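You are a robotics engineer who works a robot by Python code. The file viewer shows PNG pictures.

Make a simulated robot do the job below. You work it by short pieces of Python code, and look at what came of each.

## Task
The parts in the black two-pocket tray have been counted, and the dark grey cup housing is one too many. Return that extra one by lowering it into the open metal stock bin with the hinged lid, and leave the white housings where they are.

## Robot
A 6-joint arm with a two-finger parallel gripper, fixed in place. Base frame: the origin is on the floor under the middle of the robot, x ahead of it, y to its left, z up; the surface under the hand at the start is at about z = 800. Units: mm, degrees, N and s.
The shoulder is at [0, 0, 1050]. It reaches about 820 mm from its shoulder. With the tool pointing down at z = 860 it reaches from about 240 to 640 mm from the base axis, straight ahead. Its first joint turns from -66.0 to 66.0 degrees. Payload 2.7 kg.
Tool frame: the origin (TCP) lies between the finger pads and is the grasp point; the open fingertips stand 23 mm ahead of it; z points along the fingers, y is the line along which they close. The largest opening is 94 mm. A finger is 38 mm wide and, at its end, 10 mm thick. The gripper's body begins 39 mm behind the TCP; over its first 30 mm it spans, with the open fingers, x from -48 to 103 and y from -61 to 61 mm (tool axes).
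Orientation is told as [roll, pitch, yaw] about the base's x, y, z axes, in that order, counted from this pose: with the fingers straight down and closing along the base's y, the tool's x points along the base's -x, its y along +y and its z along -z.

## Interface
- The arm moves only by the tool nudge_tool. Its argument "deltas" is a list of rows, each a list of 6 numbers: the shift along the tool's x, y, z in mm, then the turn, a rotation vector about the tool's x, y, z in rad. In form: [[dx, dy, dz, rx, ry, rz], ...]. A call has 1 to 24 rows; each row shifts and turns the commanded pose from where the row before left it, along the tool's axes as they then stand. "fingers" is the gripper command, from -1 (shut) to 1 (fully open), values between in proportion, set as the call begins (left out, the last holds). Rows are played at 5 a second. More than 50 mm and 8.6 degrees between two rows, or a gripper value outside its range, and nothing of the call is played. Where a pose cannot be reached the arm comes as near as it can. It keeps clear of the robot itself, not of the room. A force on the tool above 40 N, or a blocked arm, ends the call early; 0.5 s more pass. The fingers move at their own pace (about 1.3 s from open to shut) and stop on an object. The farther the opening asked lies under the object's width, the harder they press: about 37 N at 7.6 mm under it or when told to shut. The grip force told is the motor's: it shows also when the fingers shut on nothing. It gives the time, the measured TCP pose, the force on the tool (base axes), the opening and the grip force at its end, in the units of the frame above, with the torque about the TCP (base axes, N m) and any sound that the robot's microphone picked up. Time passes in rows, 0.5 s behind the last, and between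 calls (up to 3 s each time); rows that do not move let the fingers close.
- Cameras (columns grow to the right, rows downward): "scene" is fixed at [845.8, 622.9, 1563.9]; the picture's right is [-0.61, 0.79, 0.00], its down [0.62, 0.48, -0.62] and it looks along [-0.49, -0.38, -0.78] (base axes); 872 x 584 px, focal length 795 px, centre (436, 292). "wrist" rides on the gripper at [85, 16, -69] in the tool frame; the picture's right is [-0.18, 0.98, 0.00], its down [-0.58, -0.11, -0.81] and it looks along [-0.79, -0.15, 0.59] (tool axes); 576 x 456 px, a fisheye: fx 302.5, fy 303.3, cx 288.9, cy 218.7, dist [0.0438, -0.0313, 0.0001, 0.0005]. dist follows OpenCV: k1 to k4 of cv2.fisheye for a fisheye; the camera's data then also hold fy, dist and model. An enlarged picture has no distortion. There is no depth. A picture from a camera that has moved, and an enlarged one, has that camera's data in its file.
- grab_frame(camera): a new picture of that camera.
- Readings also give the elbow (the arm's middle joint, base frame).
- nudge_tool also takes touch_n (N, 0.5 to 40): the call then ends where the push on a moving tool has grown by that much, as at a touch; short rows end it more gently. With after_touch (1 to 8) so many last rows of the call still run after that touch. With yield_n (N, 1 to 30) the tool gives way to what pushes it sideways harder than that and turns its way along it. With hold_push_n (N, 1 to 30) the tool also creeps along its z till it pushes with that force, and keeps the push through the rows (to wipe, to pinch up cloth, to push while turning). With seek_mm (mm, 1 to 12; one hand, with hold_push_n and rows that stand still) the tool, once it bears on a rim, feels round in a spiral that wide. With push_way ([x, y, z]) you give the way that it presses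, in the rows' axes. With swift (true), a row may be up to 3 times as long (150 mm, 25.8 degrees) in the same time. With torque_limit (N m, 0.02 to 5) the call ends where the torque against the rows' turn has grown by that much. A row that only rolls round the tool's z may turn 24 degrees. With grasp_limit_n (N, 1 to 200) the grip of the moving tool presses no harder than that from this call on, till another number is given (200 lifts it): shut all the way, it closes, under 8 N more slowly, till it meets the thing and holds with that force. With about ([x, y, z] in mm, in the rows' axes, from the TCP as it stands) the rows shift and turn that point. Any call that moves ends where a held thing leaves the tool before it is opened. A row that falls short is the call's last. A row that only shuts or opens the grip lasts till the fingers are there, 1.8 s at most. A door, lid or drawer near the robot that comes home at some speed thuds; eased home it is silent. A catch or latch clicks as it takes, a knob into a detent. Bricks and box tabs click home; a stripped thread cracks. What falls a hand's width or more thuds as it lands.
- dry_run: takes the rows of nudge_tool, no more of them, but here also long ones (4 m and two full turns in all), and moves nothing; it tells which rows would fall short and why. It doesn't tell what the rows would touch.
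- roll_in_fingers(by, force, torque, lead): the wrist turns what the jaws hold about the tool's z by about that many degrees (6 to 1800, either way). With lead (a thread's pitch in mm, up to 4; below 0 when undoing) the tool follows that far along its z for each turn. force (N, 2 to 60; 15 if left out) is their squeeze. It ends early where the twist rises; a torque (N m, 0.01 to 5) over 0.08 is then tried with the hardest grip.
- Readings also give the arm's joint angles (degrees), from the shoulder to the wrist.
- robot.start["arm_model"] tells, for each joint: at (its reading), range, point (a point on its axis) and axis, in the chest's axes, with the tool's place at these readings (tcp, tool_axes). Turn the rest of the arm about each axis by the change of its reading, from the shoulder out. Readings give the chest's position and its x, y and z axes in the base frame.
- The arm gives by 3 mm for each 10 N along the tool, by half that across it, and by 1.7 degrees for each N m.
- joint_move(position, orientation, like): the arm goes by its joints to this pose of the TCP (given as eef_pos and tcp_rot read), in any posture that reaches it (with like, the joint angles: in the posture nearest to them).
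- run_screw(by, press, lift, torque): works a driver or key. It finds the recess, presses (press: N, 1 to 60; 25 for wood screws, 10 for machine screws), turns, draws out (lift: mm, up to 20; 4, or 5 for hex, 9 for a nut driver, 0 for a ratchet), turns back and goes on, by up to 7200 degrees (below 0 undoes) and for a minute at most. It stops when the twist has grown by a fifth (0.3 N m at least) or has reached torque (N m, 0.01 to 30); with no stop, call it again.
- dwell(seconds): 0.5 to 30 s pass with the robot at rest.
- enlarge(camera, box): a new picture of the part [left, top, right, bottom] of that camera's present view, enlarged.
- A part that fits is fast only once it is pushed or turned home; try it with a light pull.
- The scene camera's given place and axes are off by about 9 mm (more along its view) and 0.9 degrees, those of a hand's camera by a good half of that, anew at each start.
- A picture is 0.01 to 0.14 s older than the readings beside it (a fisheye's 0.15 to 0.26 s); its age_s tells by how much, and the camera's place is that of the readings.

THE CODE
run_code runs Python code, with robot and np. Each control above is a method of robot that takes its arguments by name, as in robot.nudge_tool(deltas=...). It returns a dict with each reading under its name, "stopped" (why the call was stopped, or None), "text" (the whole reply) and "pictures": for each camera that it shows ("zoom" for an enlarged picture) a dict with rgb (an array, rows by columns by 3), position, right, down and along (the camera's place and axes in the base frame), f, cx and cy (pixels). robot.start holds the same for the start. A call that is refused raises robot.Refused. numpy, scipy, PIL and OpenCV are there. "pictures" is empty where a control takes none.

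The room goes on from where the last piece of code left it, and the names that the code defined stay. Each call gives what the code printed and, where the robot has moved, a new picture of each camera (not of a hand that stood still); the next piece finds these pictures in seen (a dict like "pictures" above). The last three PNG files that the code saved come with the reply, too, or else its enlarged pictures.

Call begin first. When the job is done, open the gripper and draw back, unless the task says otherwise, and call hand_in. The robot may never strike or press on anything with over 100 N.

Request:
begin()

```text
The code runs in /workdir/runs/start0.
time: 0.0
eef_pos: [251.9, 317.2, 1096.3]
tcp_rot: [0.1, 0.0, 0.0]
wrist_force: [-1.0, 1.3, -0.3]
wrist_torque: [0.01, -0.01, -0.01]
gripper_width: 93.9
grip_force: 0.1
joint angles: [-58.5, 11.7, 0.0, 99.4, 0.1, 68.9, 58.4]
elbow: [50.6, 78.0, 1358.4]
chest position: [-0.8, -0.2, 1050.9]
chest axes: [[1.0, 0.0, 0.0], [0.0, 1.0, 0.0], [0.0, 0.0, 1.0]]
at 0 s; pictures: scene, wrist
```

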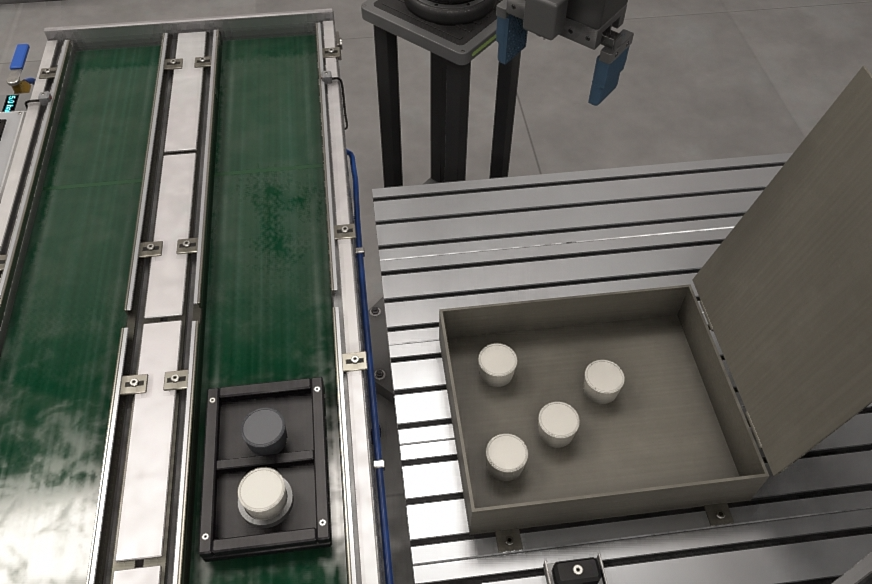

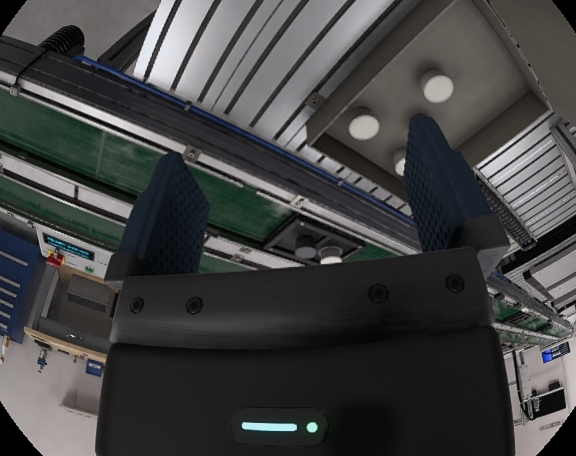

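```python
print(robot.start.keys())
print(robot.start['arm_model'])
for k,v in robot.start['pictures'].items():
    print(k,{a:b for a,b in v.items() if a!='rgb'})
r=robot.enlarge(camera='scene',box=[180,360,360,570])
r2=robot.enlarge(camera='scene',box=[420,260,800,560])
print(r['text'])
```

```text
dict_keys(['stopped', 'text', 'time', 'eef_pos', 'tcp_rot', 'wrist_force', 'wrist_torque', 'gripper_width', 'grip_force', 'joint angles', 'elbow', 'chest position', 'chest axes', 'pictures', 'arm_model'])
{'at': [-58.45, 11.65, 0.0, 99.4, 0.07, 68.92, 58.41], 'range': [[-64.0, 64.0], [-84.0, 118.0], [0.0, 0.0], [2.0, 147.0], [-164.0, 164.0], [-115.0, 115.0], [-172.0, 172.0]], 'point': [[0.0, 0.0, -117.0], [0.0, 0.0, 0.0], [10.1, 16.5, 94.0], [48.3, 78.6, 307.7], [103.6, 168.7, 297.2], [251.2, 316.3, 219.0], [251.2, 316.4, 154.0]], 'axis': [[0.0, 0.0, -1.0], [-0.8522, 0.5232, 0.0], [0.0, 0.0, 0.0], [-0.8522, 0.5232, 0.0], [0.4882, 0.7953, -0.3593], [-0.852, 0.5236, 0.0012], [-0.0008, 0.001, -1.0]], 'slides': [False, False, False, False, False, False, False], 'tcp': [251.1, 316.5, 47.0], 'tool_axes': [[-1.0, -0.0003, 0.0008], [-0.0003, 1.0, 0.001], [-0.0008, 0.001, -1.0]]}
scene {'position': array([ 845.8,  622.9, 1563.9]), 'right': array([-0.6081,  0.7938,  0.    ]), 'down': array([ 0.622 ,  0.4765, -0.6214]), 'along': array([-0.4933, -0.3779, -0.7835]), 'f': 794.8, 'cx': 436.0, 'cy': 292.0, 'age_s': 0.103}
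wrist {'position': array([ 164.5,  332.4, 1166.1]), 'right': array([1.835e-01, 9.831e-01, 9.000e-04]), 'down': array([ 0.5822, -0.1095,  0.8056]), 'along': array([ 0.7921, -0.1473, -0.5924]), 'f': 302.5, 'cx': 288.9, 'cy': 218.7, 'fy': 303.3, 'dist': array([ 0.0438, -0.0313,  0.0001,  0.0005]), 'model': 'fisheye', 'age_s': 0.221}
2.78 times; it has an f, cx and cy of its own
at 0 s; pictures: 002_zoom.png, 003_zoom.png
```

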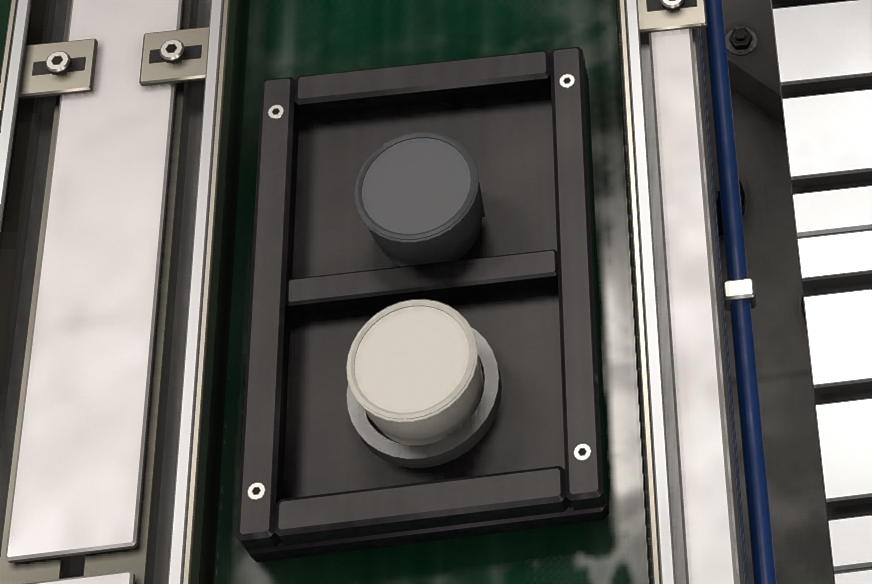

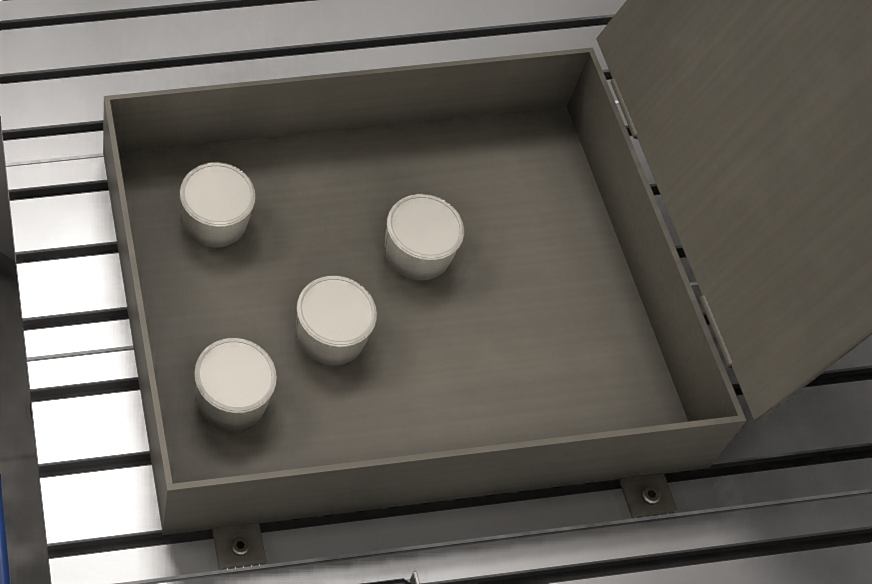

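```python
import cv2
from scipy.spatial.transform import Rotation as Rot
from PIL import Image
np.set_printoptions(precision=1,suppress=True)
def ray(p,u,v):
    if p.get('model')=='fisheye':
        K=np.array([[p['f'],0,p['cx']],[0,p['fy'],p['cy']],[0,0,1]])
        xy=cv2.fisheye.undistortPoints(np.array([[[u,v]]],float),K,np.array(p['dist'],float))[0,0]
        x,y=xy
    else:
        x=(u-p['cx'])/p['f'];y=(v-p['cy'])/p['f']
    d=np.array(p['along'])+x*np.array(p['right'])+y*np.array(p['down'])
    return np.array(p['position'],float),d/np.linalg.norm(d)
def atz(p,u,v,z):
    o,d=ray(p,u,v); return o+d*(z-o[2])/d[2]
def tri(rays):
    A=np.zeros((3,3));b=np.zeros(3)
    for o,d in rays:
        M=np.eye(3)-np.outer(d,d);A+=M;b+=M@o
    x=np.linalg.solve(A,b)
    return x,[round(float(np.linalg.norm(np.cross(x-o,d))),1) for o,d in rays]
def proj(p,X):
    X=np.array(X,float)-p['position']
    x,y,z=X@p['right'],X@p['down'],X@p['along']
    if p.get('model')=='fisheye':
        r=np.hypot(x,y);th=np.arctan2(r,z);k=p['dist']
        td=th*(1+k[0]*th**2+k[1]*th**4+k[2]*th**6+k[3]*th**8)
        return np.array([p['cx']+p['f']*td*x/r,p['cy']+p['fy']*td*y/r])
    return np.array([p['cx']+p['f']*x/z,p['cy']+p['f']*y/z])
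S0=robot.start['pictures']['scene'];W0=robot.start['pictures']['wrist']
print('dark',tri([ray(S0,264,428),ray(W0,305,241)]))
print('whiteT',tri([ray(S0,262,490),ray(W0,331,251)]))
print('w1',tri([ray(S0,497,359),ray(W0,364,127)]))
print('w3',tri([ray(S0,604,377),ray(W0,437,88)]))
print('corner',tri([ray(S0,440,310),ray(W0,308,143)]))
for n,(u,v) in dict(c1=(440,310),c2=(692,286),c3=(769,475),c4=(472,511)).items():
    print(n,atz(S0,u,v,860))
for n,(u,v) in dict(w1=(497,359),w2=(507,453),w3=(604,377),w4=(559,419),dark=(264,428)).items():
    print(n,atz(S0,u,v,835))
Image.fromarray(W0['rgb']).resize((1152,912),Image.LANCZOS).save('w.png')
```

```text
dark (array([645.6, 266.1, 867.2]), [8.8, 8.8])
whiteT (array([692.4, 311.5, 867.4]), [9.2, 9.2])
w1 (array([420.7, 385.1, 836.6]), [3.2, 3.2])
w3 (array([368.3, 486.6, 833.4]), [0.5, 0.5])
corner (array([419.2, 306.6, 859. ]), [4.4, 4.4])
c1 [420.2 302.4 860. ]
c2 [218.7 509.2 860. ]
c3 [386.3 671.8 860. ]
c4 [588.2 467.6 860. ]
w1 [420.7 381.5 835. ]
w2 [507.9 454.2 835. ]
w3 [369.6 486.4 835. ]
w4 [442.9 475.2 835. ]
dark [636.7 239.4 835. ]
at 0 s; pictures: w.png
```

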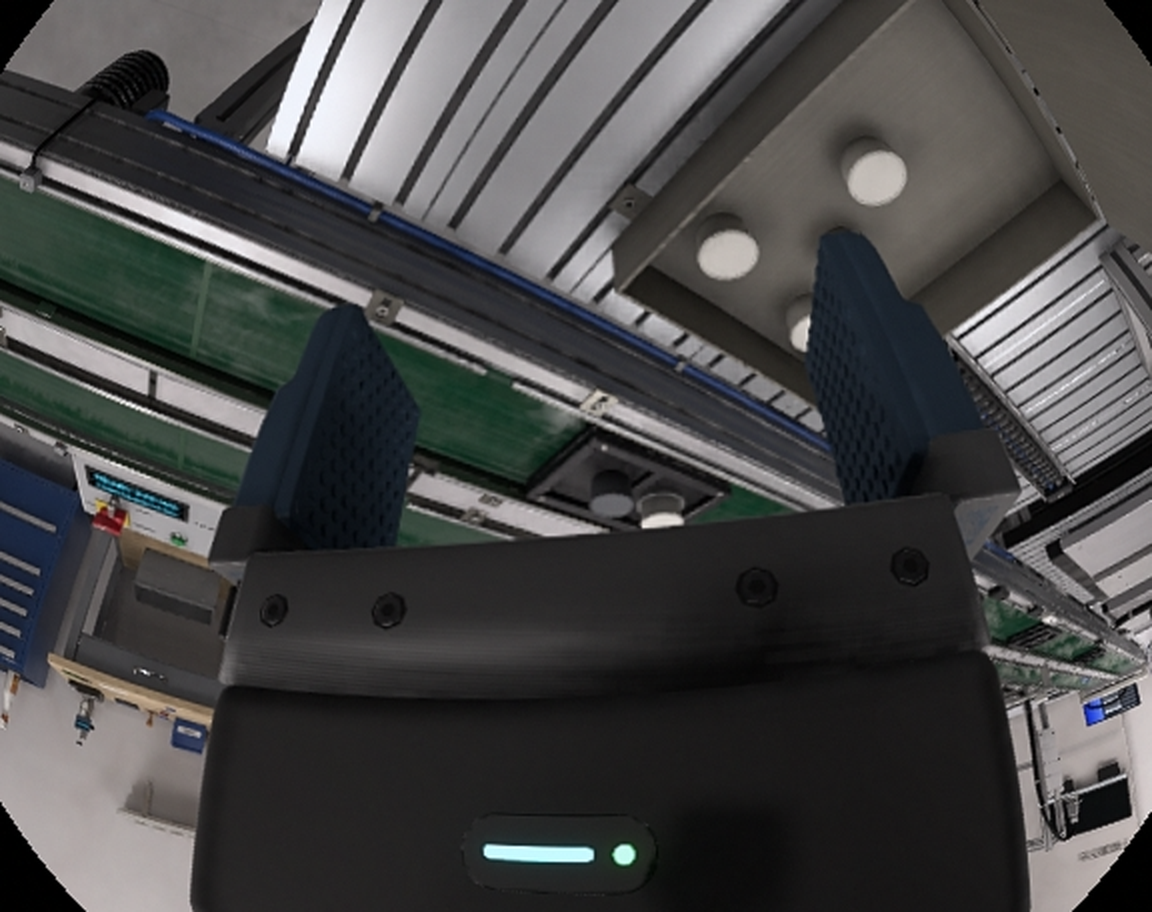

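```python
R0=np.diag([-1.,1,-1])
def Rof(rpy): return Rot.from_euler('xyz',rpy,degrees=True).as_matrix()@R0
def rpyof(R): return Rot.from_matrix(R@R0).as_euler('xyz',degrees=True)
last=robot.start
def rows_to(pos,R,step=35,ang=6,frm=None):
    p0=np.array(last['eef_pos'],float) if frm is None else frm[0]
    Ra=Rof(last['tcp_rot']) if frm is None else frm[1]
    pos=np.array(pos,float)
    rv=Rot.from_matrix(Ra.T@R).as_rotvec()
    n=int(max(1,np.ceil(np.linalg.norm(pos-p0)/step),np.ceil(np.degrees(np.linalg.norm(rv))/ang)))
    rows=[];Rc=Ra.copy()
    for i in range(n):
        d=Rc.T@((pos-p0)/n)
        rows.append([float(x) for x in list(d)+list(rv/n)])
        Rc=Rc@Rot.from_rotvec(rv/n).as_matrix()
    return rows
def show(r):
    print({k:r[k] for k in ['time','eef_pos','tcp_rot','wrist_force','wrist_torque','gripper_width','grip_force','joint angles','stopped'] if k in r})
def go(pos,rpy,step=35,ang=6,**kw):
    global last
    R=Rof(rpy) if np.ndim(rpy)==1 else rpy
    rows=rows_to(pos,R,step,ang)
    for i in range(0,len(rows),24):
        last=robot.nudge_tool(deltas=rows[i:i+24],**kw)
        if last['stopped']: break
    show(last); return last
def dry(pos,rpy):
    R=Rof(rpy) if np.ndim(rpy)==1 else rpy
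    print(robot.dry_run(deltas=rows_to(pos,R,100,20))['text'])
dry([480,200,1080],[0,0,22])
r=go([480,200,1080],[0,0,22])
print(r['text'])
W1=robot.grab_frame(camera='wrist')['pictures']['wrist']
```

```text
every row is in reach
{'time': 2.1, 'eef_pos': [479.6, 198.6, 1080.5], 'tcp_rot': [0.1, 0.3, 22.1], 'wrist_force': [-0.3, 0.5, 0.3], 'wrist_torque': [0.01, -0.01, 0.01], 'gripper_width': 93.9, 'grip_force': 0.1, 'joint angles': [-28.0, 33.4, 0.0, 70.4, 0.1, 76.4, 5.8], 'stopped': None}
time: 2.1
eef_pos: [479.6, 198.6, 1080.5]
tcp_rot: [0.1, 0.3, 22.1]
wrist_force: [-0.3, 0.5, 0.3]
wrist_torque: [0.01, -0.01, 0.01]
gripper_width: 93.9
grip_force: 0.1
joint angles: [-28.0, 33.4, 0.0, 70.4, 0.1, 76.4, 5.8]
elbow: [175.5, 93.9, 1302.3]
joints allow a turn about the tool's z of: [160.0, -170.0]
chest position: [-0.8, -0.2, 1050.9]
chest axes: [[1.0, 0.0, 0.0], [0.0, 1.0, 0.0], [0.0, 0.0, 1.0]]
at 2 s; pictures: scene, wrist
```

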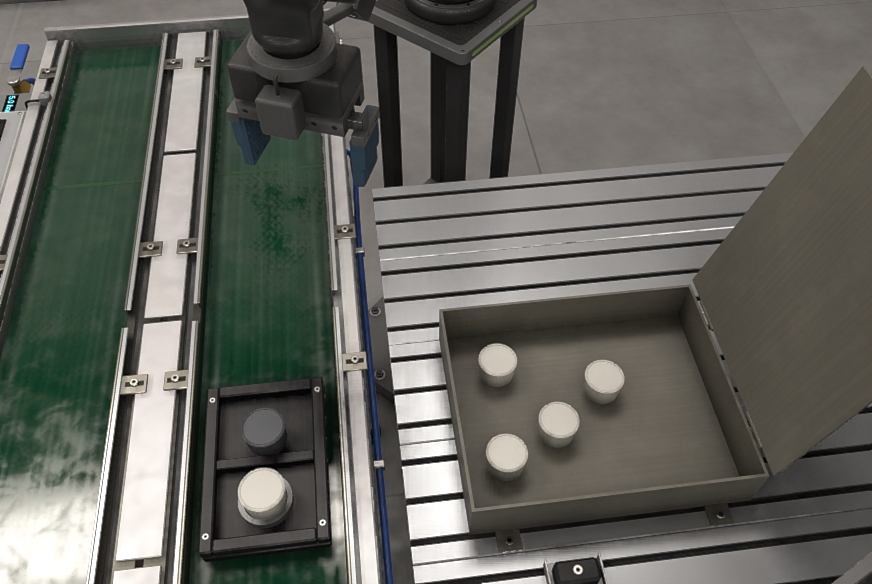

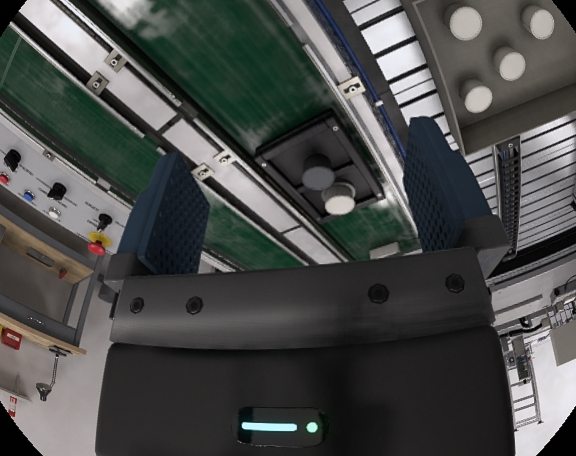

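```python
Z1=robot.enlarge(camera='wrist',box=[245,100,395,230])['pictures']['zoom']
ZS=robot.enlarge(camera='scene',box=[180,360,360,570])['pictures']['zoom']
print({a:b for a,b in Z1.items() if a!='rgb'})
```

```text
{'position': array([ 394.1,  181.9, 1148.6]), 'right': array([-0.2,  1. ,  0. ]), 'down': array([0.6, 0.1, 0.8]), 'along': array([ 0.8,  0.2, -0.6]), 'f': 1075.3, 'cx': 164.6, 'cy': 496.3, 'age_s': 0.221}
at 2 s; pictures: 008_zoom.png, 009_zoom.png
```

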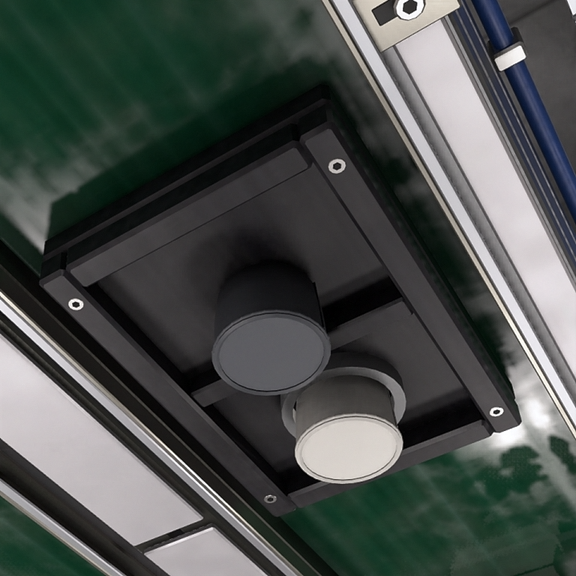

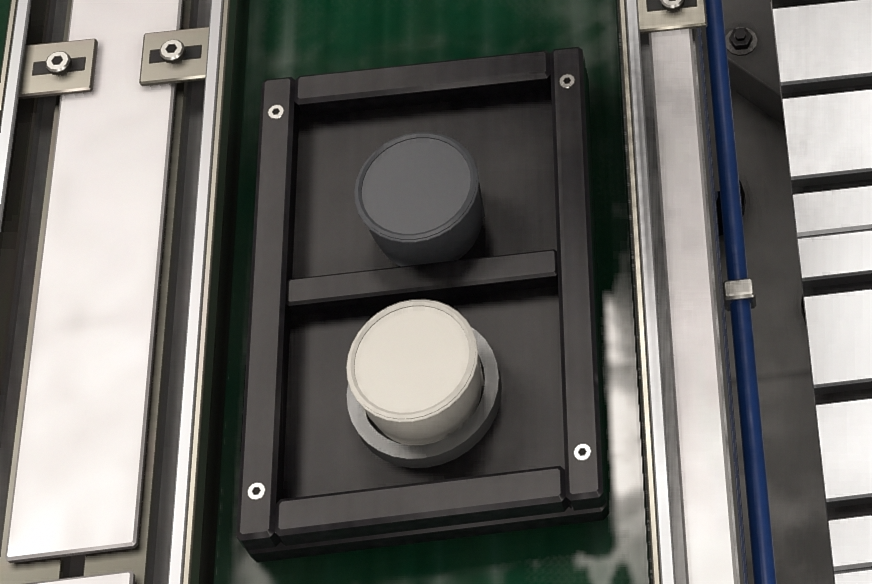

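```python
obs={'dark':[(ZS,417.5,187),(Z1,271.5,353)],
'white':[(ZS,412.5,360),(Z1,349,449)],
's1':[(ZS,276,111.5),(Z1,76,304.5)],
's2':[(ZS,567,80.5),(Z1,337,166.5)],
's3':[(ZS,582.5,452),(Z1,496.5,412)],
's4':[(ZS,256.5,491),(Z1,270,498.5)]}
for k,o in obs.items(): print(k,tri([ray(*a) for a in o]))
r=go([540,130,1030],[0,0,35])
W2=r['pictures']['wrist']
c=proj(W2,[660,280,880]);print(c)
Z2=robot.enlarge(camera='wrist',box=[int(c[0]-90),int(c[1]-90),int(c[0]+90),int(c[1]+90)])['pictures']['zoom']
```

```text
dark (array([650.8, 269.7, 889.5]), [2.9, 2.9])
white (array([696.4, 313.6, 888.8]), [3.2, 3.2])
s1 (array([655.9, 201.2, 875.3]), [3.7, 3.7])
s2 (array([582.9, 272.6, 874.6]), [1.7, 1.7])
s3 (array([681.8, 371.6, 871.8]), [2.5, 2.5])
s4 (array([755. , 299.3, 872.7]), [3.9, 3.9])
{'time': 3.1, 'eef_pos': [541.3, 131.1, 1030.0], 'tcp_rot': [0.1, -0.2, 35.3], 'wrist_force': [0.2, 0.3, 0.5], 'wrist_torque': [0.0, 0.04, -0.01], 'gripper_width': 93.9, 'grip_force': 0.0, 'joint angles': [-18.6, 43.0, 0.0, 63.3, 0.1, 73.7, -16.7], 'stopped': None}
Traceback (most recent call last):
  File "code5", line 10, in <module>
    W2=r['pictures']['wrist']
       ~~~~~~~~~~~~~^^^^^^^^^
KeyError: 'wrist'
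at 3 s; pictures: scene, wrist
```

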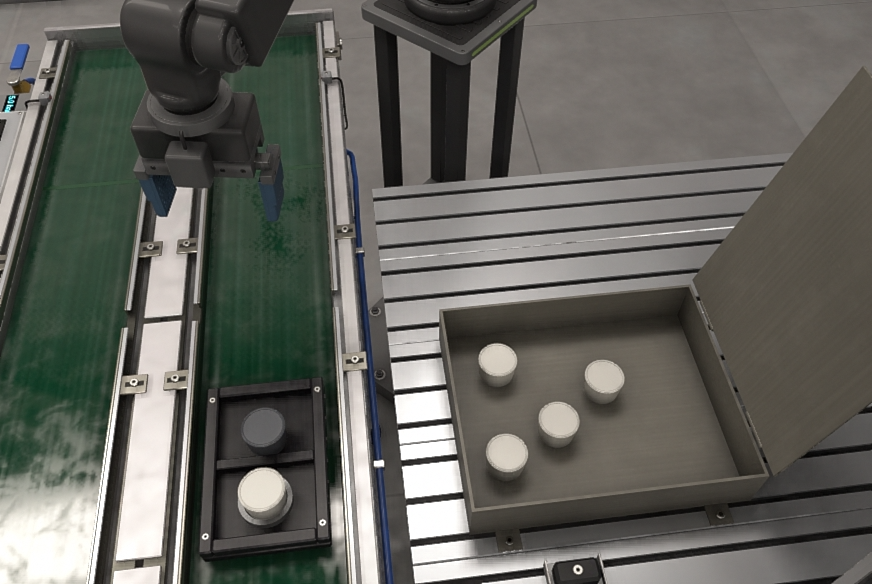

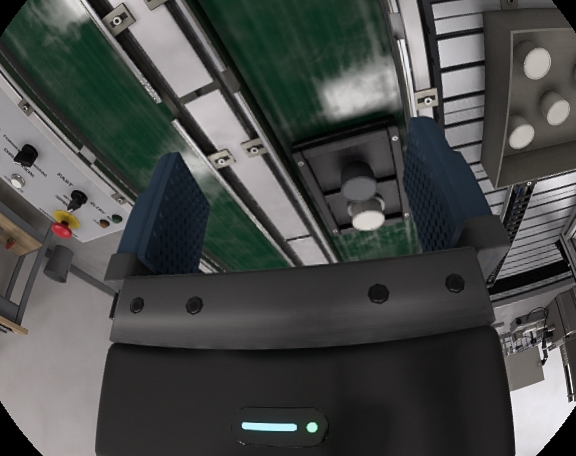

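```python
def wzoom(X,h=75):
    W=robot.grab_frame(camera='wrist')['pictures']['wrist']
    c=proj(W,X)
    l=int(np.clip(c[0]-h,0,576-2*h));t=int(np.clip(c[1]-h,0,456-2*h))
    return W,robot.enlarge(camera='wrist',box=[l,t,l+2*h,t+2*h])['pictures']['zoom']
W2,Z2=wzoom([660,280,880])
for k,o in obs.items(): print(k,proj(Z2,tri([ray(*a) for a in o])[0]))
```

```text
dark [259.6 297.1]
white [284.6 404.9]
s1 [ 52.4 208.9]
s2 [410.6 109.1]
s3 [428.3 383.8]
s4 [159.2 438.8]
at 3 s; pictures: 013_zoom.png
```

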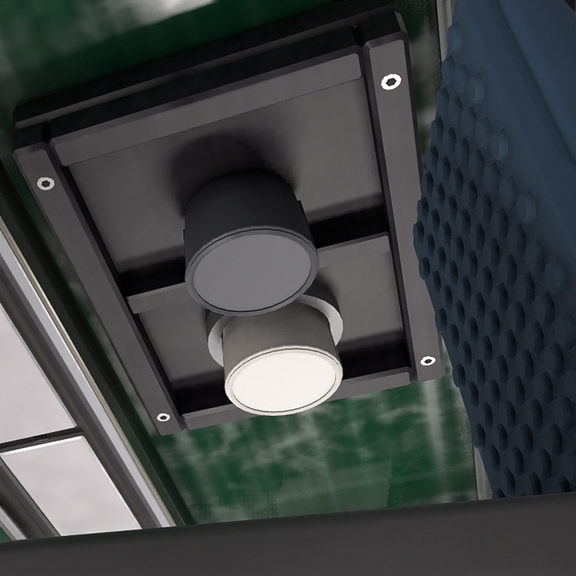

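```python
for k,uv in dict(dark=(252,270),white=(283.5,381.5),s1=(45,183.5),s2=(391,82),s3=(428,361),s4=(163.5,417)).items(): obs[k].append((Z2,)+uv)
for k,o in obs.items(): print(k,tri([ray(*a) for a in o[1:]]))
dry([610,250,990],[0,-25,22.5])
r=go([610,250,990],[0,-25,22.5])
W3,Z3=wzoom([665,285,880],110)
```

```text
dark (array([660.5, 276.2, 872.5]), [3.4, 3.4])
white (array([704.3, 321. , 875.2]), [3.3, 3.3])
s1 (array([667.8, 204.9, 855.6]), [2.9, 2.9])
s2 (array([592.1, 279.2, 854. ]), [3.1, 3.1])
s3 (array([686.9, 379. , 859.9]), [3.7, 3.7])
s4 (array([760.9, 305.6, 861. ]), [3.5, 3.5])
every row is in reach
{'time': 4.6, 'eef_pos': [608.7, 250.9, 990.7], 'tcp_rot': [-0.6, -25.0, 22.7], 'wrist_force': [0.5, -0.4, -0.6], 'wrist_torque': [0.01, 0.0, 0.02], 'gripper_width': 93.9, 'grip_force': 0.1, 'joint angles': [-27.2, 52.4, 0.0, 56.9, -3.4, 45.8, 6.5], 'stopped': None}
at 5 s; pictures: scene, wrist, 017_zoom.png
```

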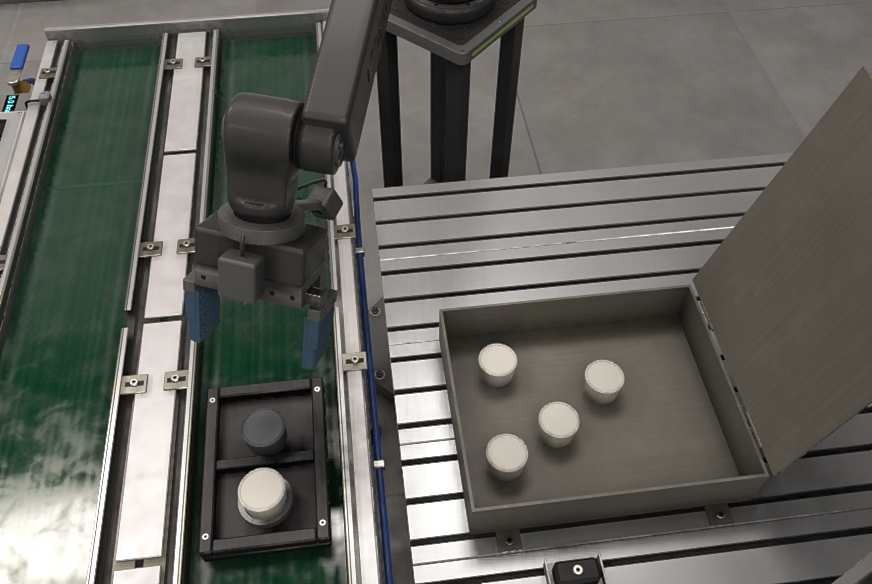

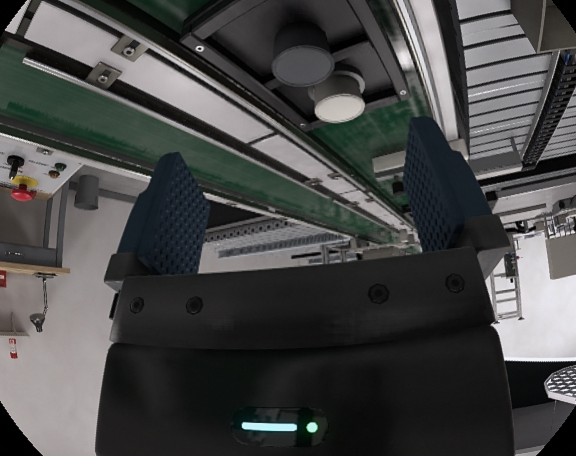

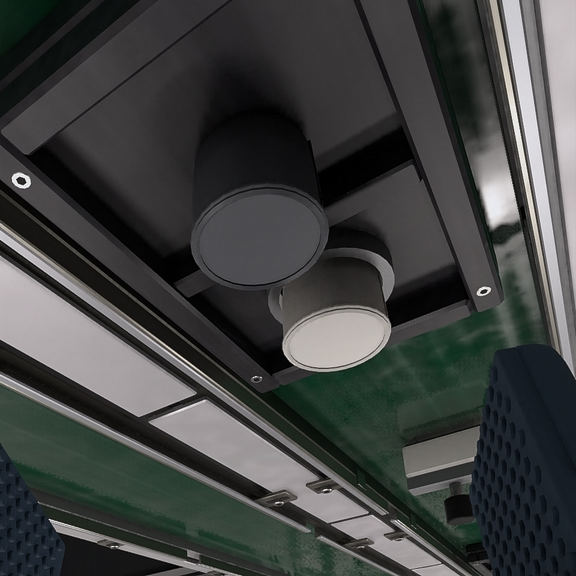

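```python
Z3o=Z3
last=robot.dwell(seconds=0.5);show(last)
W3,Z3=wzoom([665,285,880],110)
for Z in (Z3o,Z3): print(Z['position'],np.round(Z['along'],4).tolist(),Z['cx'],Z['cy'],Z['f'])
```

```text
{'time': 5.1, 'eef_pos': [608.5, 250.6, 990.8], 'tcp_rot': [-0.6, -25.0, 22.7], 'wrist_force': [-0.1, 1.7, -0.7], 'wrist_torque': [0.03, 0.02, -0.06], 'gripper_width': 93.9, 'grip_force': 0.0, 'joint angles': [-27.1, 52.3, 0.0, 57.0, -3.3, 45.7, 6.4], 'stopped': None}
[ 504.1  223.5 1016.5] [0.952, 0.2304, -0.2013] 227.1 573.0 613.6
[ 503.9  223.  1016.6] [0.9518, 0.2314, -0.2011] 227.1 573.0 613.6
at 5 s; pictures: scene, wrist, 021_zoom.png
```

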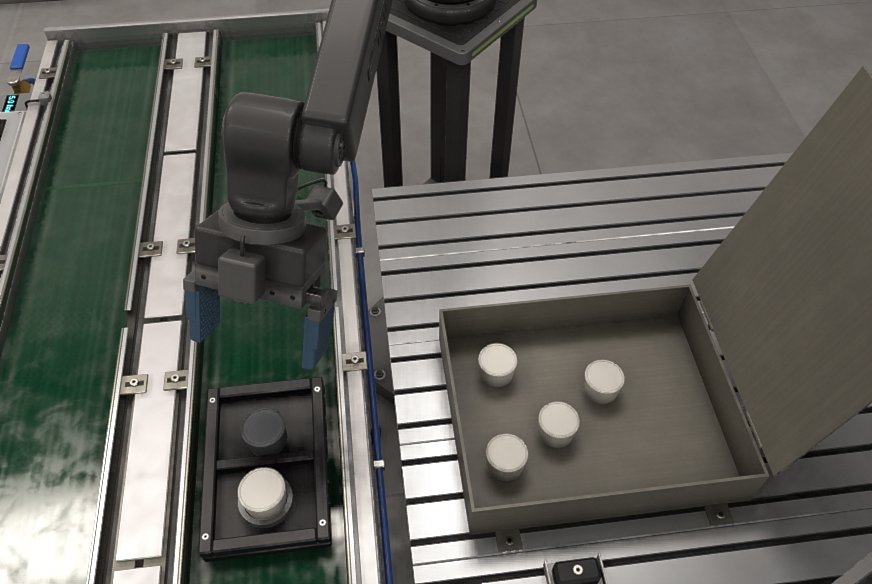

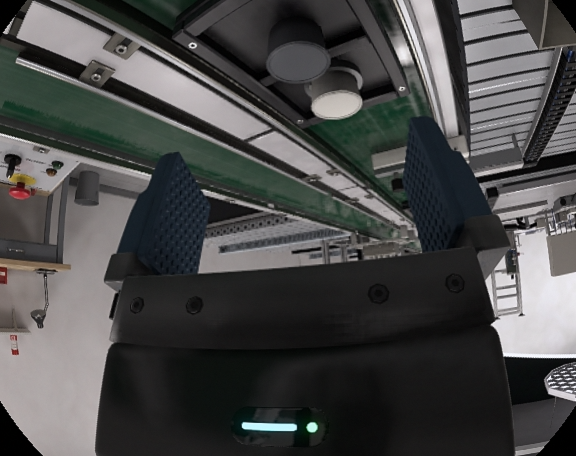

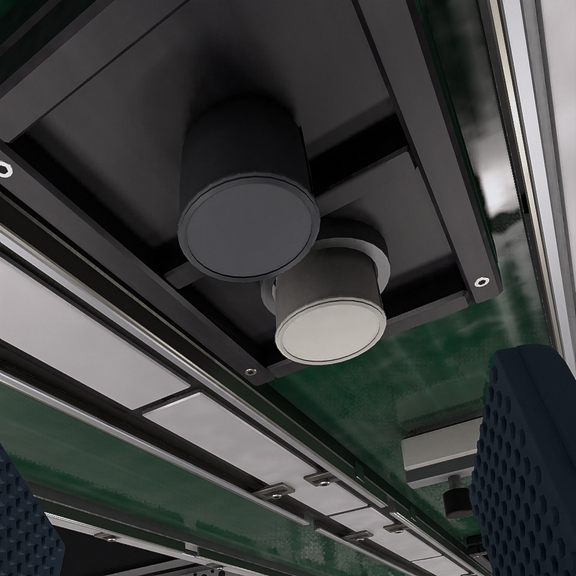

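```python
def rest(s=0.8):
    global last
    last=robot.dwell(seconds=s); return last
def view(X,h):
    rest(); W,Z=wzoom(X,h)
    for p in (W,Z): p['tcp']=np.array(last['eef_pos']);p['R']=Rof(last['tcp_rot'])
    return W,Z
for p in (W3,Z3): p['tcp']=np.array(last['eef_pos']);p['R']=Rof(last['tcp_rot'])
go([570,240,1000],[0,0,22.5]); W4,Z4=view([665,285,870],100)
go([600,130,1000],[0,0,60]); W5,Z5=view([665,285,870],100)
go([500,330,1020],[0,0,-15]); W6,Z6=view([665,285,870],100)
```

```text
{'time': 6.4, 'eef_pos': [571.0, 238.3, 1000.8], 'tcp_rot': [0.2, -0.1, 22.2], 'wrist_force': [-0.1, -0.9, 0.1], 'wrist_torque': [0.03, 0.03, 0.01], 'gripper_width': 93.9, 'grip_force': 0.0, 'joint angles': [-27.1, 61.7, 0.0, 34.1, 0.2, 84.1, 4.9], 'stopped': None}
{'time': 9.0, 'eef_pos': [600.0, 130.4, 998.6], 'tcp_rot': [0.2, -0.2, 60.1], 'wrist_force': [-0.5, 0.2, -0.2], 'wrist_torque': [-0.02, -0.01, 0.0], 'gripper_width': 93.9, 'grip_force': 0.2, 'joint angles': [-16.7, 59.9, 0.0, 37.7, 0.2, 82.4, -43.5], 'stopped': None}
{'time': 12.9, 'eef_pos': [498.7, 330.3, 1021.0], 'tcp_rot': [-0.2, -0.1, -15.1], 'wrist_force': [0.2, -0.3, 1.1], 'wrist_torque': [0.02, 0.0, 0.0], 'gripper_width': 93.9, 'grip_force': 0.0, 'joint angles': [-38.1, 54.0, 0.0, 45.1, -0.2, 80.9, 53.3], 'stopped': None}
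at 14 s; pictures: scene, wrist, 026_zoom.png, 030_zoom.png, 034_zoom.png
```

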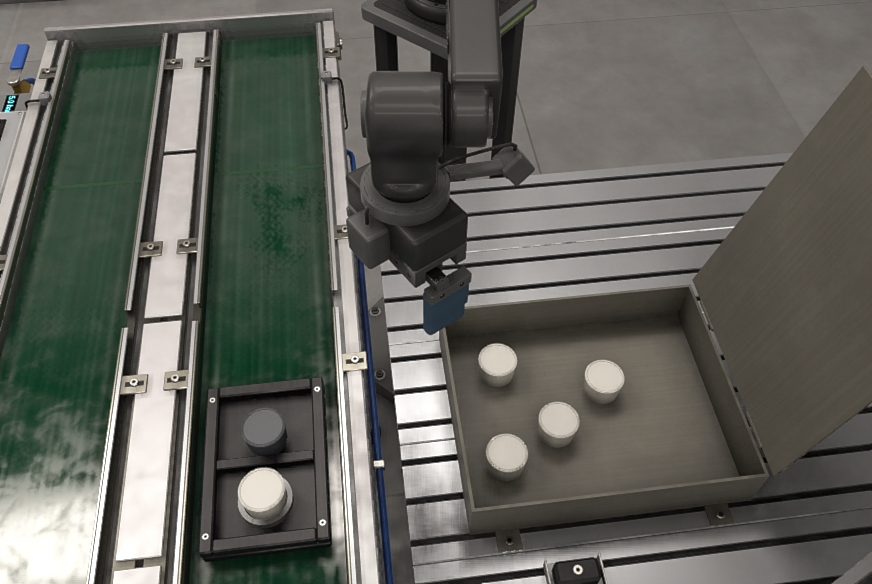

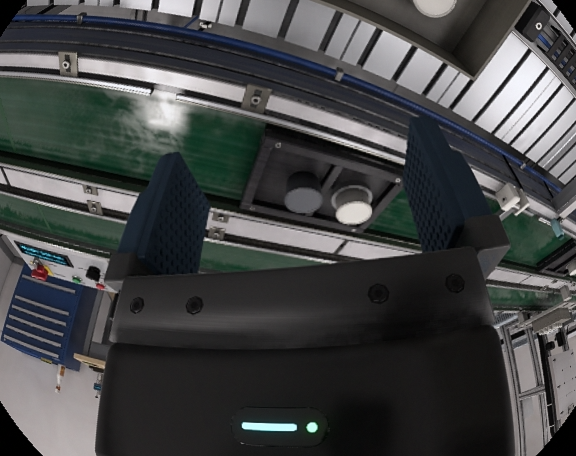

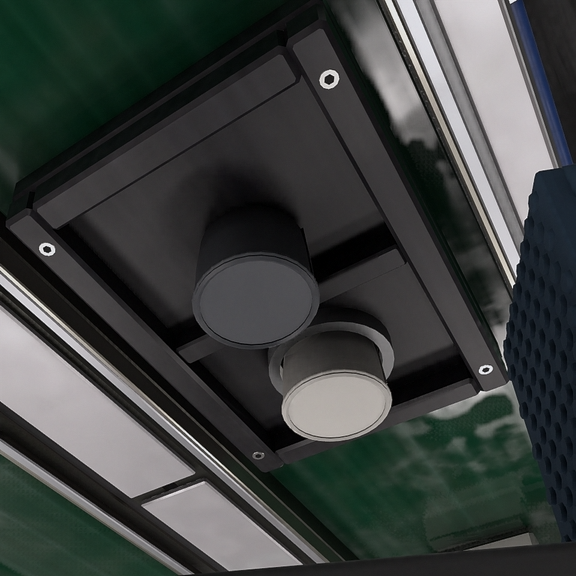

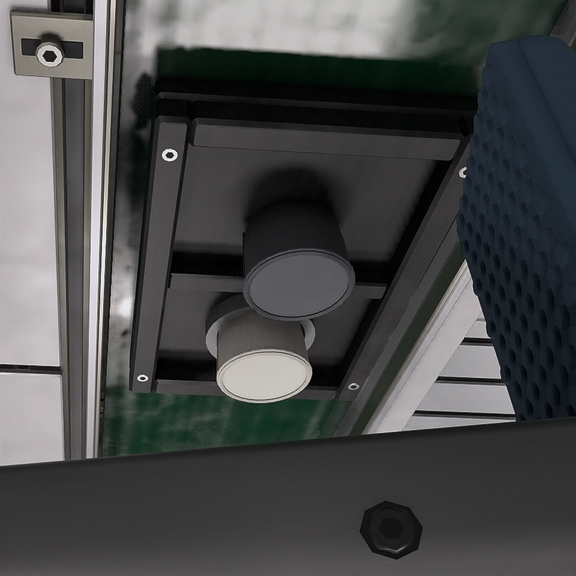

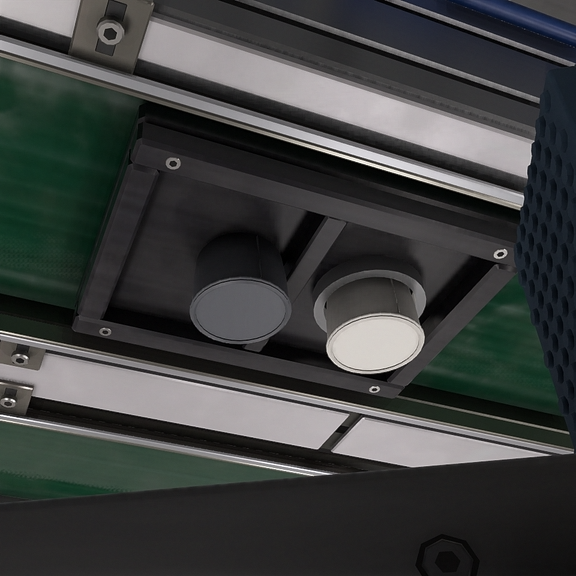

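```python
go([400,380,1030],[0,0,45]); W7,Z7=view([400,490,830],170)
go([480,380,1020],[0,0,110]); W8,Z8=view([370,520,830],170)
ZB=robot.enlarge(camera='scene',box=[420,260,800,560])['pictures']['zoom']
Image.fromarray(W7['rgb']).resize((1152,912),Image.LANCZOS).save('w7.png')
Image.fromarray(W8['rgb']).resize((1152,912),Image.LANCZOS).save('w8.png')
```

```text
{'time': 16.3, 'eef_pos': [401.8, 379.0, 1029.3], 'tcp_rot': [0.0, -0.1, 45.1], 'wrist_force': [-0.2, 0.2, 0.2], 'wrist_torque': [-0.03, -0.03, 0.01], 'gripper_width': 93.9, 'grip_force': 0.0, 'joint angles': [-48.5, 42.1, 0.0, 65.0, 0.0, 72.7, 3.4], 'stopped': None}
{'time': 19.6, 'eef_pos': [477.8, 380.3, 1018.4], 'tcp_rot': [0.1, 0.0, 110.3], 'wrist_force': [0.2, 0.1, -0.6], 'wrist_torque': [0.0, -0.01, 0.01], 'gripper_width': 93.9, 'grip_force': 0.0, 'joint angles': [-43.0, 59.1, 0.0, 35.7, 0.1, 85.4, -67.3], 'stopped': None}
at 20 s; pictures: scene, wrist, w7.png, w8.png
```

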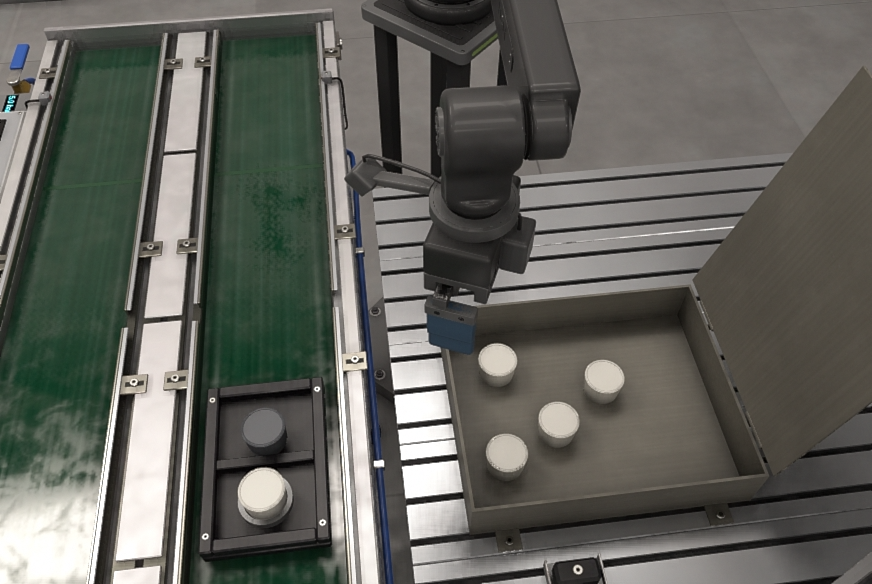

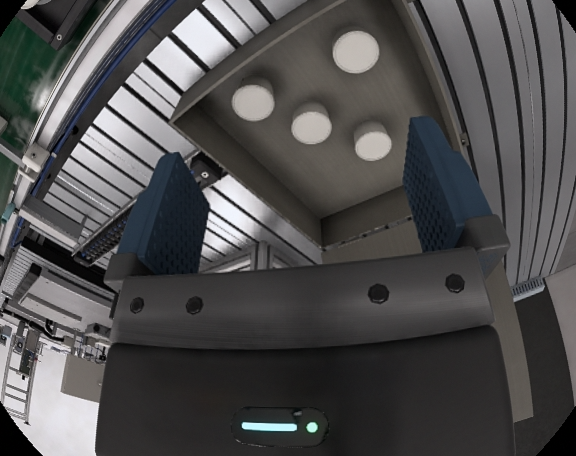

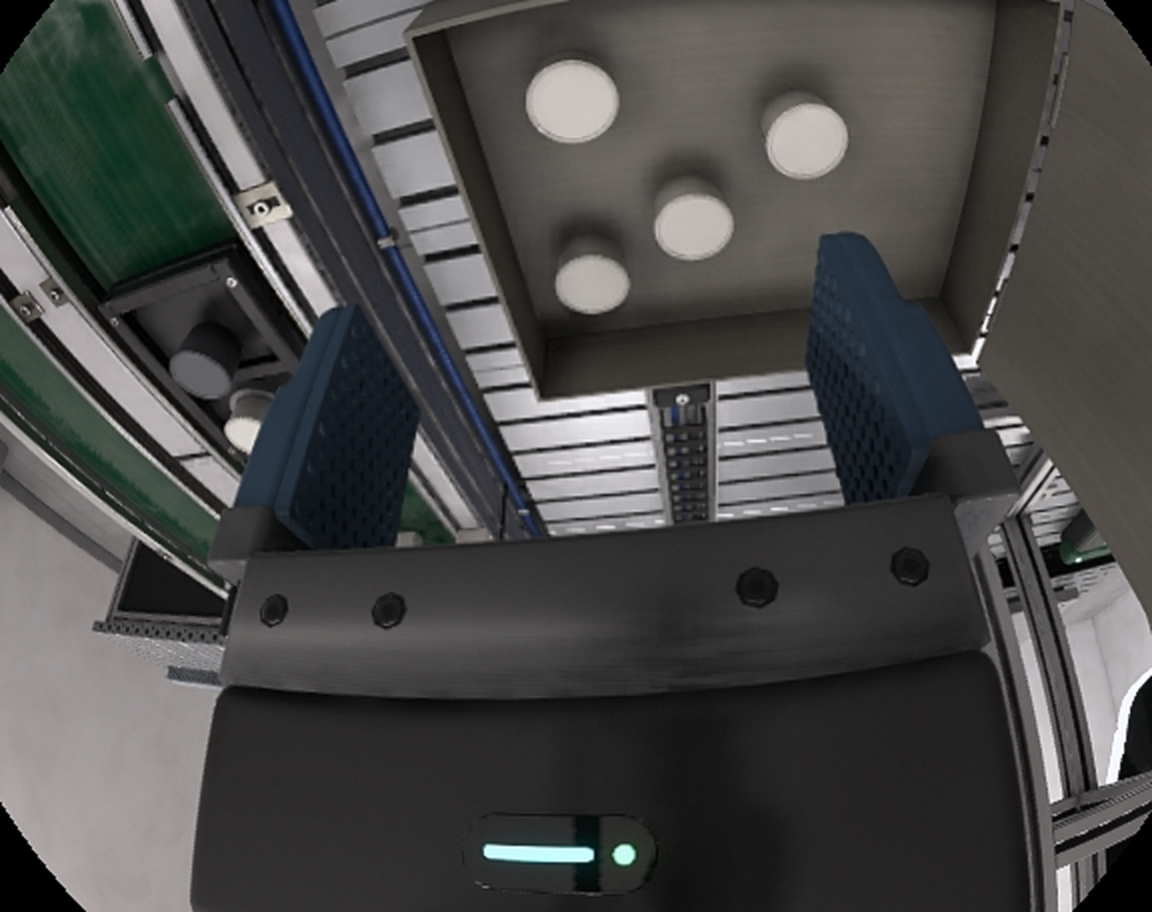

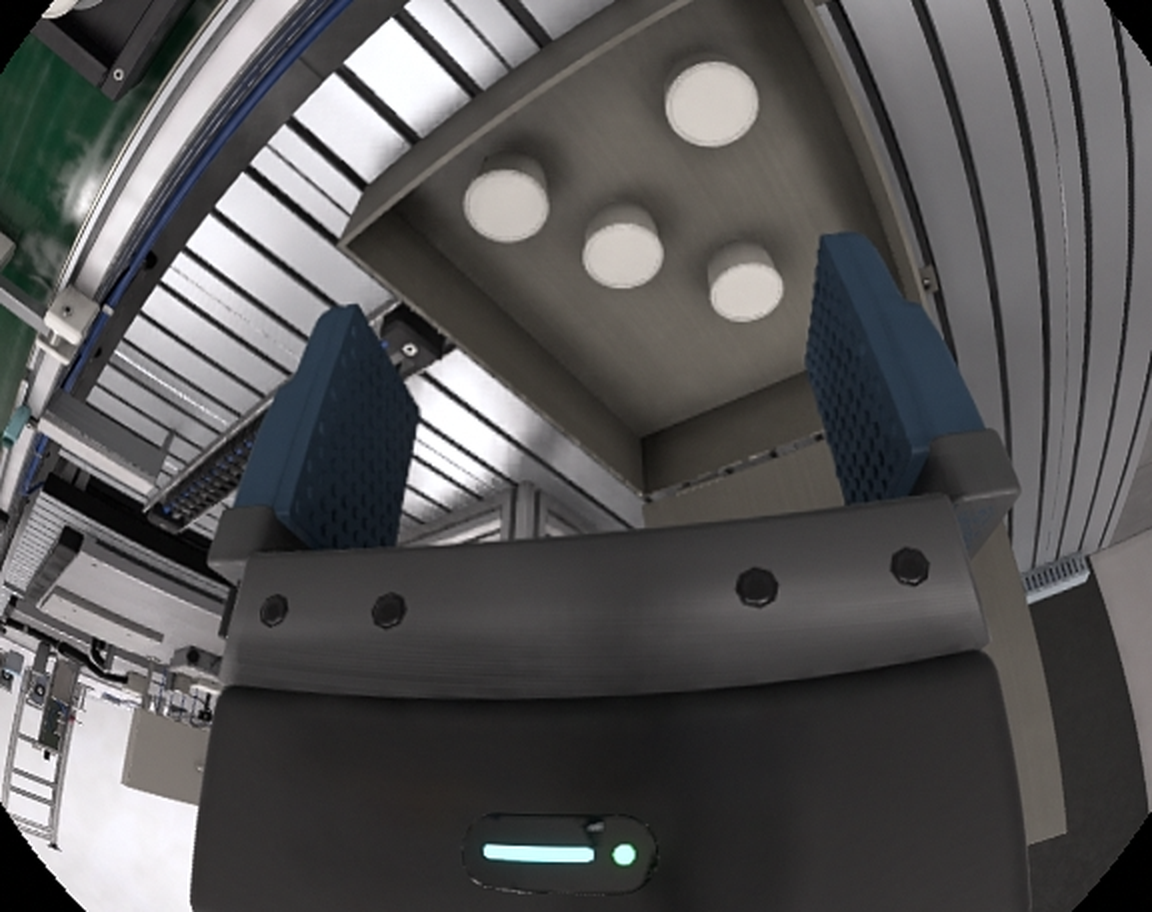

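```python
from scipy.optimize import least_squares
O={}
def add(p,d,s=1):
    for k,(u,v) in d.items(): O.setdefault(k,[]).append((p,u/s,v/s))
add(ZS,dict(dark=(417.5,187),white=(412.5,360),s1=(276,111.5),s2=(567,80.5),s3=(582.5,452),s4=(256.5,491)))
add(Z3,dict(dark=(249.5,228.5),white=(331,330.5),s1=(3,170),s3=(481.5,282),s4=(250.5,372)))
add(Z4,dict(dark=(256,300.5),white=(336.5,404.5),s1=(46.5,249.5),s2=(329,79),s3=(486,370),s4=(258.5,455.5)))
add(Z5,dict(dark=(299.5,284.5),white=(264.5,375.5),s1=(169.5,155.5),s3=(353.5,386.5),s4=(142.5,378)))
add(Z6,dict(dark=(241,311),white=(375,343.5),s1=(105.5,331.5),s2=(173,163.5),s3=(500,254),s4=(374.5,389.5)))
add(ZB,dict(w1=(217.5,194.5),w2=(235.5,375.5),w3=(425,227.5),w4=(336.5,311.5),c1=(105,97),c2=(593,49),c3=(744,420),c4=(167,489),f2=(567,109),b1=(239.5,546),b2=(651,496)))
add(W7,dict(w1=(572.5,100.5),w2=(592.5,283.5),w3=(807,140.5),w4=(694,226.5),c1=(408,34),c4=(539,399),s2=(232,283),s1=(114,321),dark=(201,373),f3=(941,298),f4=(547,339),k=(682,399)),2)
add(W8,dict(w1=(712,103),w2=(506.5,205),w3=(746,292),w4=(623,255),c4=(340,244),c3=(645,499),f3=(641,438),s3=(118.5,74),k=(410,350)),2)
add(S0,dict(k=(578,569.5)))
def corr(p,x):
    q=dict(p)
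    B=np.array([p['right'],p['down'],p['along']]).T
    e=x[6:12] if 'tcp' in p else x[0:6]
    B2=B@Rot.from_rotvec(np.radians(e[3:])).as_matrix()
    q['position']=p['position']+B@e[:3]; q['right'],q['down'],q['along']=B2.T
    return q
keys=[k for k in O if len(O[k])>1]
X0=np.array([tri([ray(*a) for a in O[k]])[0] for k in keys])
def res(x):
    r=list(x[:3]/7)+list(x[3:6]/0.7)+list(x[6:9]/4)+list(x[9:12]/0.5)
    for i,k in enumerate(keys):
        for p,u,v in O[k]:
            r+=list((proj(corr(p,x),x[12+3*i:15+3*i])-[u,v])/(p['f']*0.0025))
    return np.array(r)
s=least_squares(res,np.r_[np.zeros(12),X0.ravel()],loss='soft_l1')
cal=s.x[:12];print(np.round(cal,2).tolist(),np.sqrt(np.mean(s.fun**2)))
P={k:s.x[12+3*i:15+3*i] for i,k in enumerate(keys)}
for k in keys: print(k,P[k],tri([ray(corr(p,cal),u,v) for p,u,v in O[k]])[1])
```

```text
[0.83, -1.73, 6.97, -0.28, 0.24, -0.2, -0.38, 1.28, -6.63, 0.05, -0.71, 0.05] 0.43988777368866433
dark [647.7 269.8 883.6] [0.2, 0.3, 0.3, 0.4, 0.8, 0.9]
white [693.6 313.6 883.8] [0.2, 0.3, 0.1, 0.4, 0.2]
s1 [652.9 200.1 867.9] [0.3, 0.2, 0.7, 0.1, 0.6, 1.1]
s2 [580.3 274.  867.3] [0.4, 0.4, 0.5, 0.2]
s3 [679.3 371.8 867.8] [0.5, 0.6, 0.5, 0.5, 0.6, 0.6]
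s4 [752.5 298.4 868. ] [0.3, 0.7, 0.3, 0.3, 0.3]
w1 [419.6 386.6 831.4] [0.5, 0.2, 0.6]
w2 [505.  456.9 832.1] [0.3, 0.2, 0.2]
w3 [367.5 489.4 832.3] [0.5, 0.8, 0.6]
w4 [441.6 478.4 832.3] [0.4, 0.3, 0.2]
c1 [418.3 309.  858.6] [1.1, 1.1]
c3 [383.9 673.6 860.5] [1.2, 1.2]
c4 [584.4 470.7 857.1] [0.4, 0.4, 0.6]
f3 [384.4 670.1 806.2] [0.0, 0.0]
k [559.5 574.1 826.2] [0.9, 0.8, 0.2]
at 20 s; pictures: none, as the robot has not moved
```

```python
C=lambda p:corr(p,cal)
def draw(p,pts,name,s=1):
    im=cv2.resize(p['rgb'],None,fx=s,fy=s,interpolation=cv2.INTER_CUBIC)
    im=(255*(im/255.)**0.6).astype(np.uint8)
    for X,col in pts:
        for x in X:
            u=proj(C(p),x)*s
            cv2.circle(im,(int(round(u[0])),int(round(u[1]))),1,col,-1)
    Image.fromarray(im).save(name)
def circ(c,r,z,n=48): return [np.array([c[0]+r*np.cos(t),c[1]+r*np.sin(t),z]) for t in np.linspace(0,2*np.pi,n)]
D=P['dark']
print('dia',np.linalg.norm(atz(C(Z4),192.5,305,D[2])-atz(C(Z4),319.5,296,D[2])))
draw(Z4,[(circ(D,20,D[2]),(255,0,0)),(circ(D,20,854),(0,255,0))],'a.png',2)
draw(Z6,[(circ(D,20,D[2]),(255,0,0)),(circ(D,20,854),(0,255,0))],'b.png',2)
ua=P['c4']-P['c1'];ua[2]=0;ua/=np.linalg.norm(ua);ub=np.array([-ua[1],ua[0],0])
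def binc(X): d=X-P['c1'];return np.array([d@ua,d@ub,X[2]])
def binp(a,b,z): X=P['c1']+a*ua+b*ub;X[2]=z;return X
print('az',np.degrees(np.arctan2(ua[1],ua[0])))
for k in ['w1','w2','w3','w4','c3','c4','f3']: print(k,binc(P[k]))
print('c2',binc(atz(C(ZB),593,49,858.5)))
o,d=ray(C(S0),865,68); t=((P['c1']-o)@ua)/(d@ua); print('lid tip',binc(o+t*d))
print('cam px',proj(C(S0),C(W8)['position']))
for yaw in (30,37,44):
  for lean in (20,22,24,26,28):
    t=robot.dry_run(deltas=rows_to([648,270,884],Rof([0,-lean,yaw]),100,20))['text']
    print(yaw,lean,t[:150].replace('\n',' | '))
```

```text
dia 41.63523526810768
az 44.24742987941738
w1 [ 55.1  54.7 831.4]
w2 [165.4  45.5 832.1]
w3 [ 89.5 164.7 832.3]
w4 [134.9 105.1 832.3]
c3 [229.8 285.2 860.5]
c4 [231.9  -0.  857.1]
f3 [227.7 282.3 806.2]
c2 [ -3.3 284.3 858.5]
lid tip [   0.   359.4 1147.6]
cam px [372.8 187.4]
30 20 every row is in reach
30 22 every row is in reach
30 24 every row is in reach
30 26 every row is in reach
30 28 every row is in reach
37 20 would fall short: row 4 (row 4: the arm is stretched; short by 7.0 mm and 2.0 degrees; no clear posture reaches the last pose from here; it does with 
37 22 every row is in reach
37 24 every row is in reach
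37 26 every row is in reach
37 28 every row is in reach
44 20 would fall short: row 4 (row 4: the arm is stretched; short by 17.0 mm and 5.0 degrees; no clear posture reaches the last pose from here; it does with
44 22 every row is in reach
44 24 every row is in reach
44 26 every row is in reach
44 28 every row is in reach
at 20 s; pictures: scene, wrist, a.png, b.png
```

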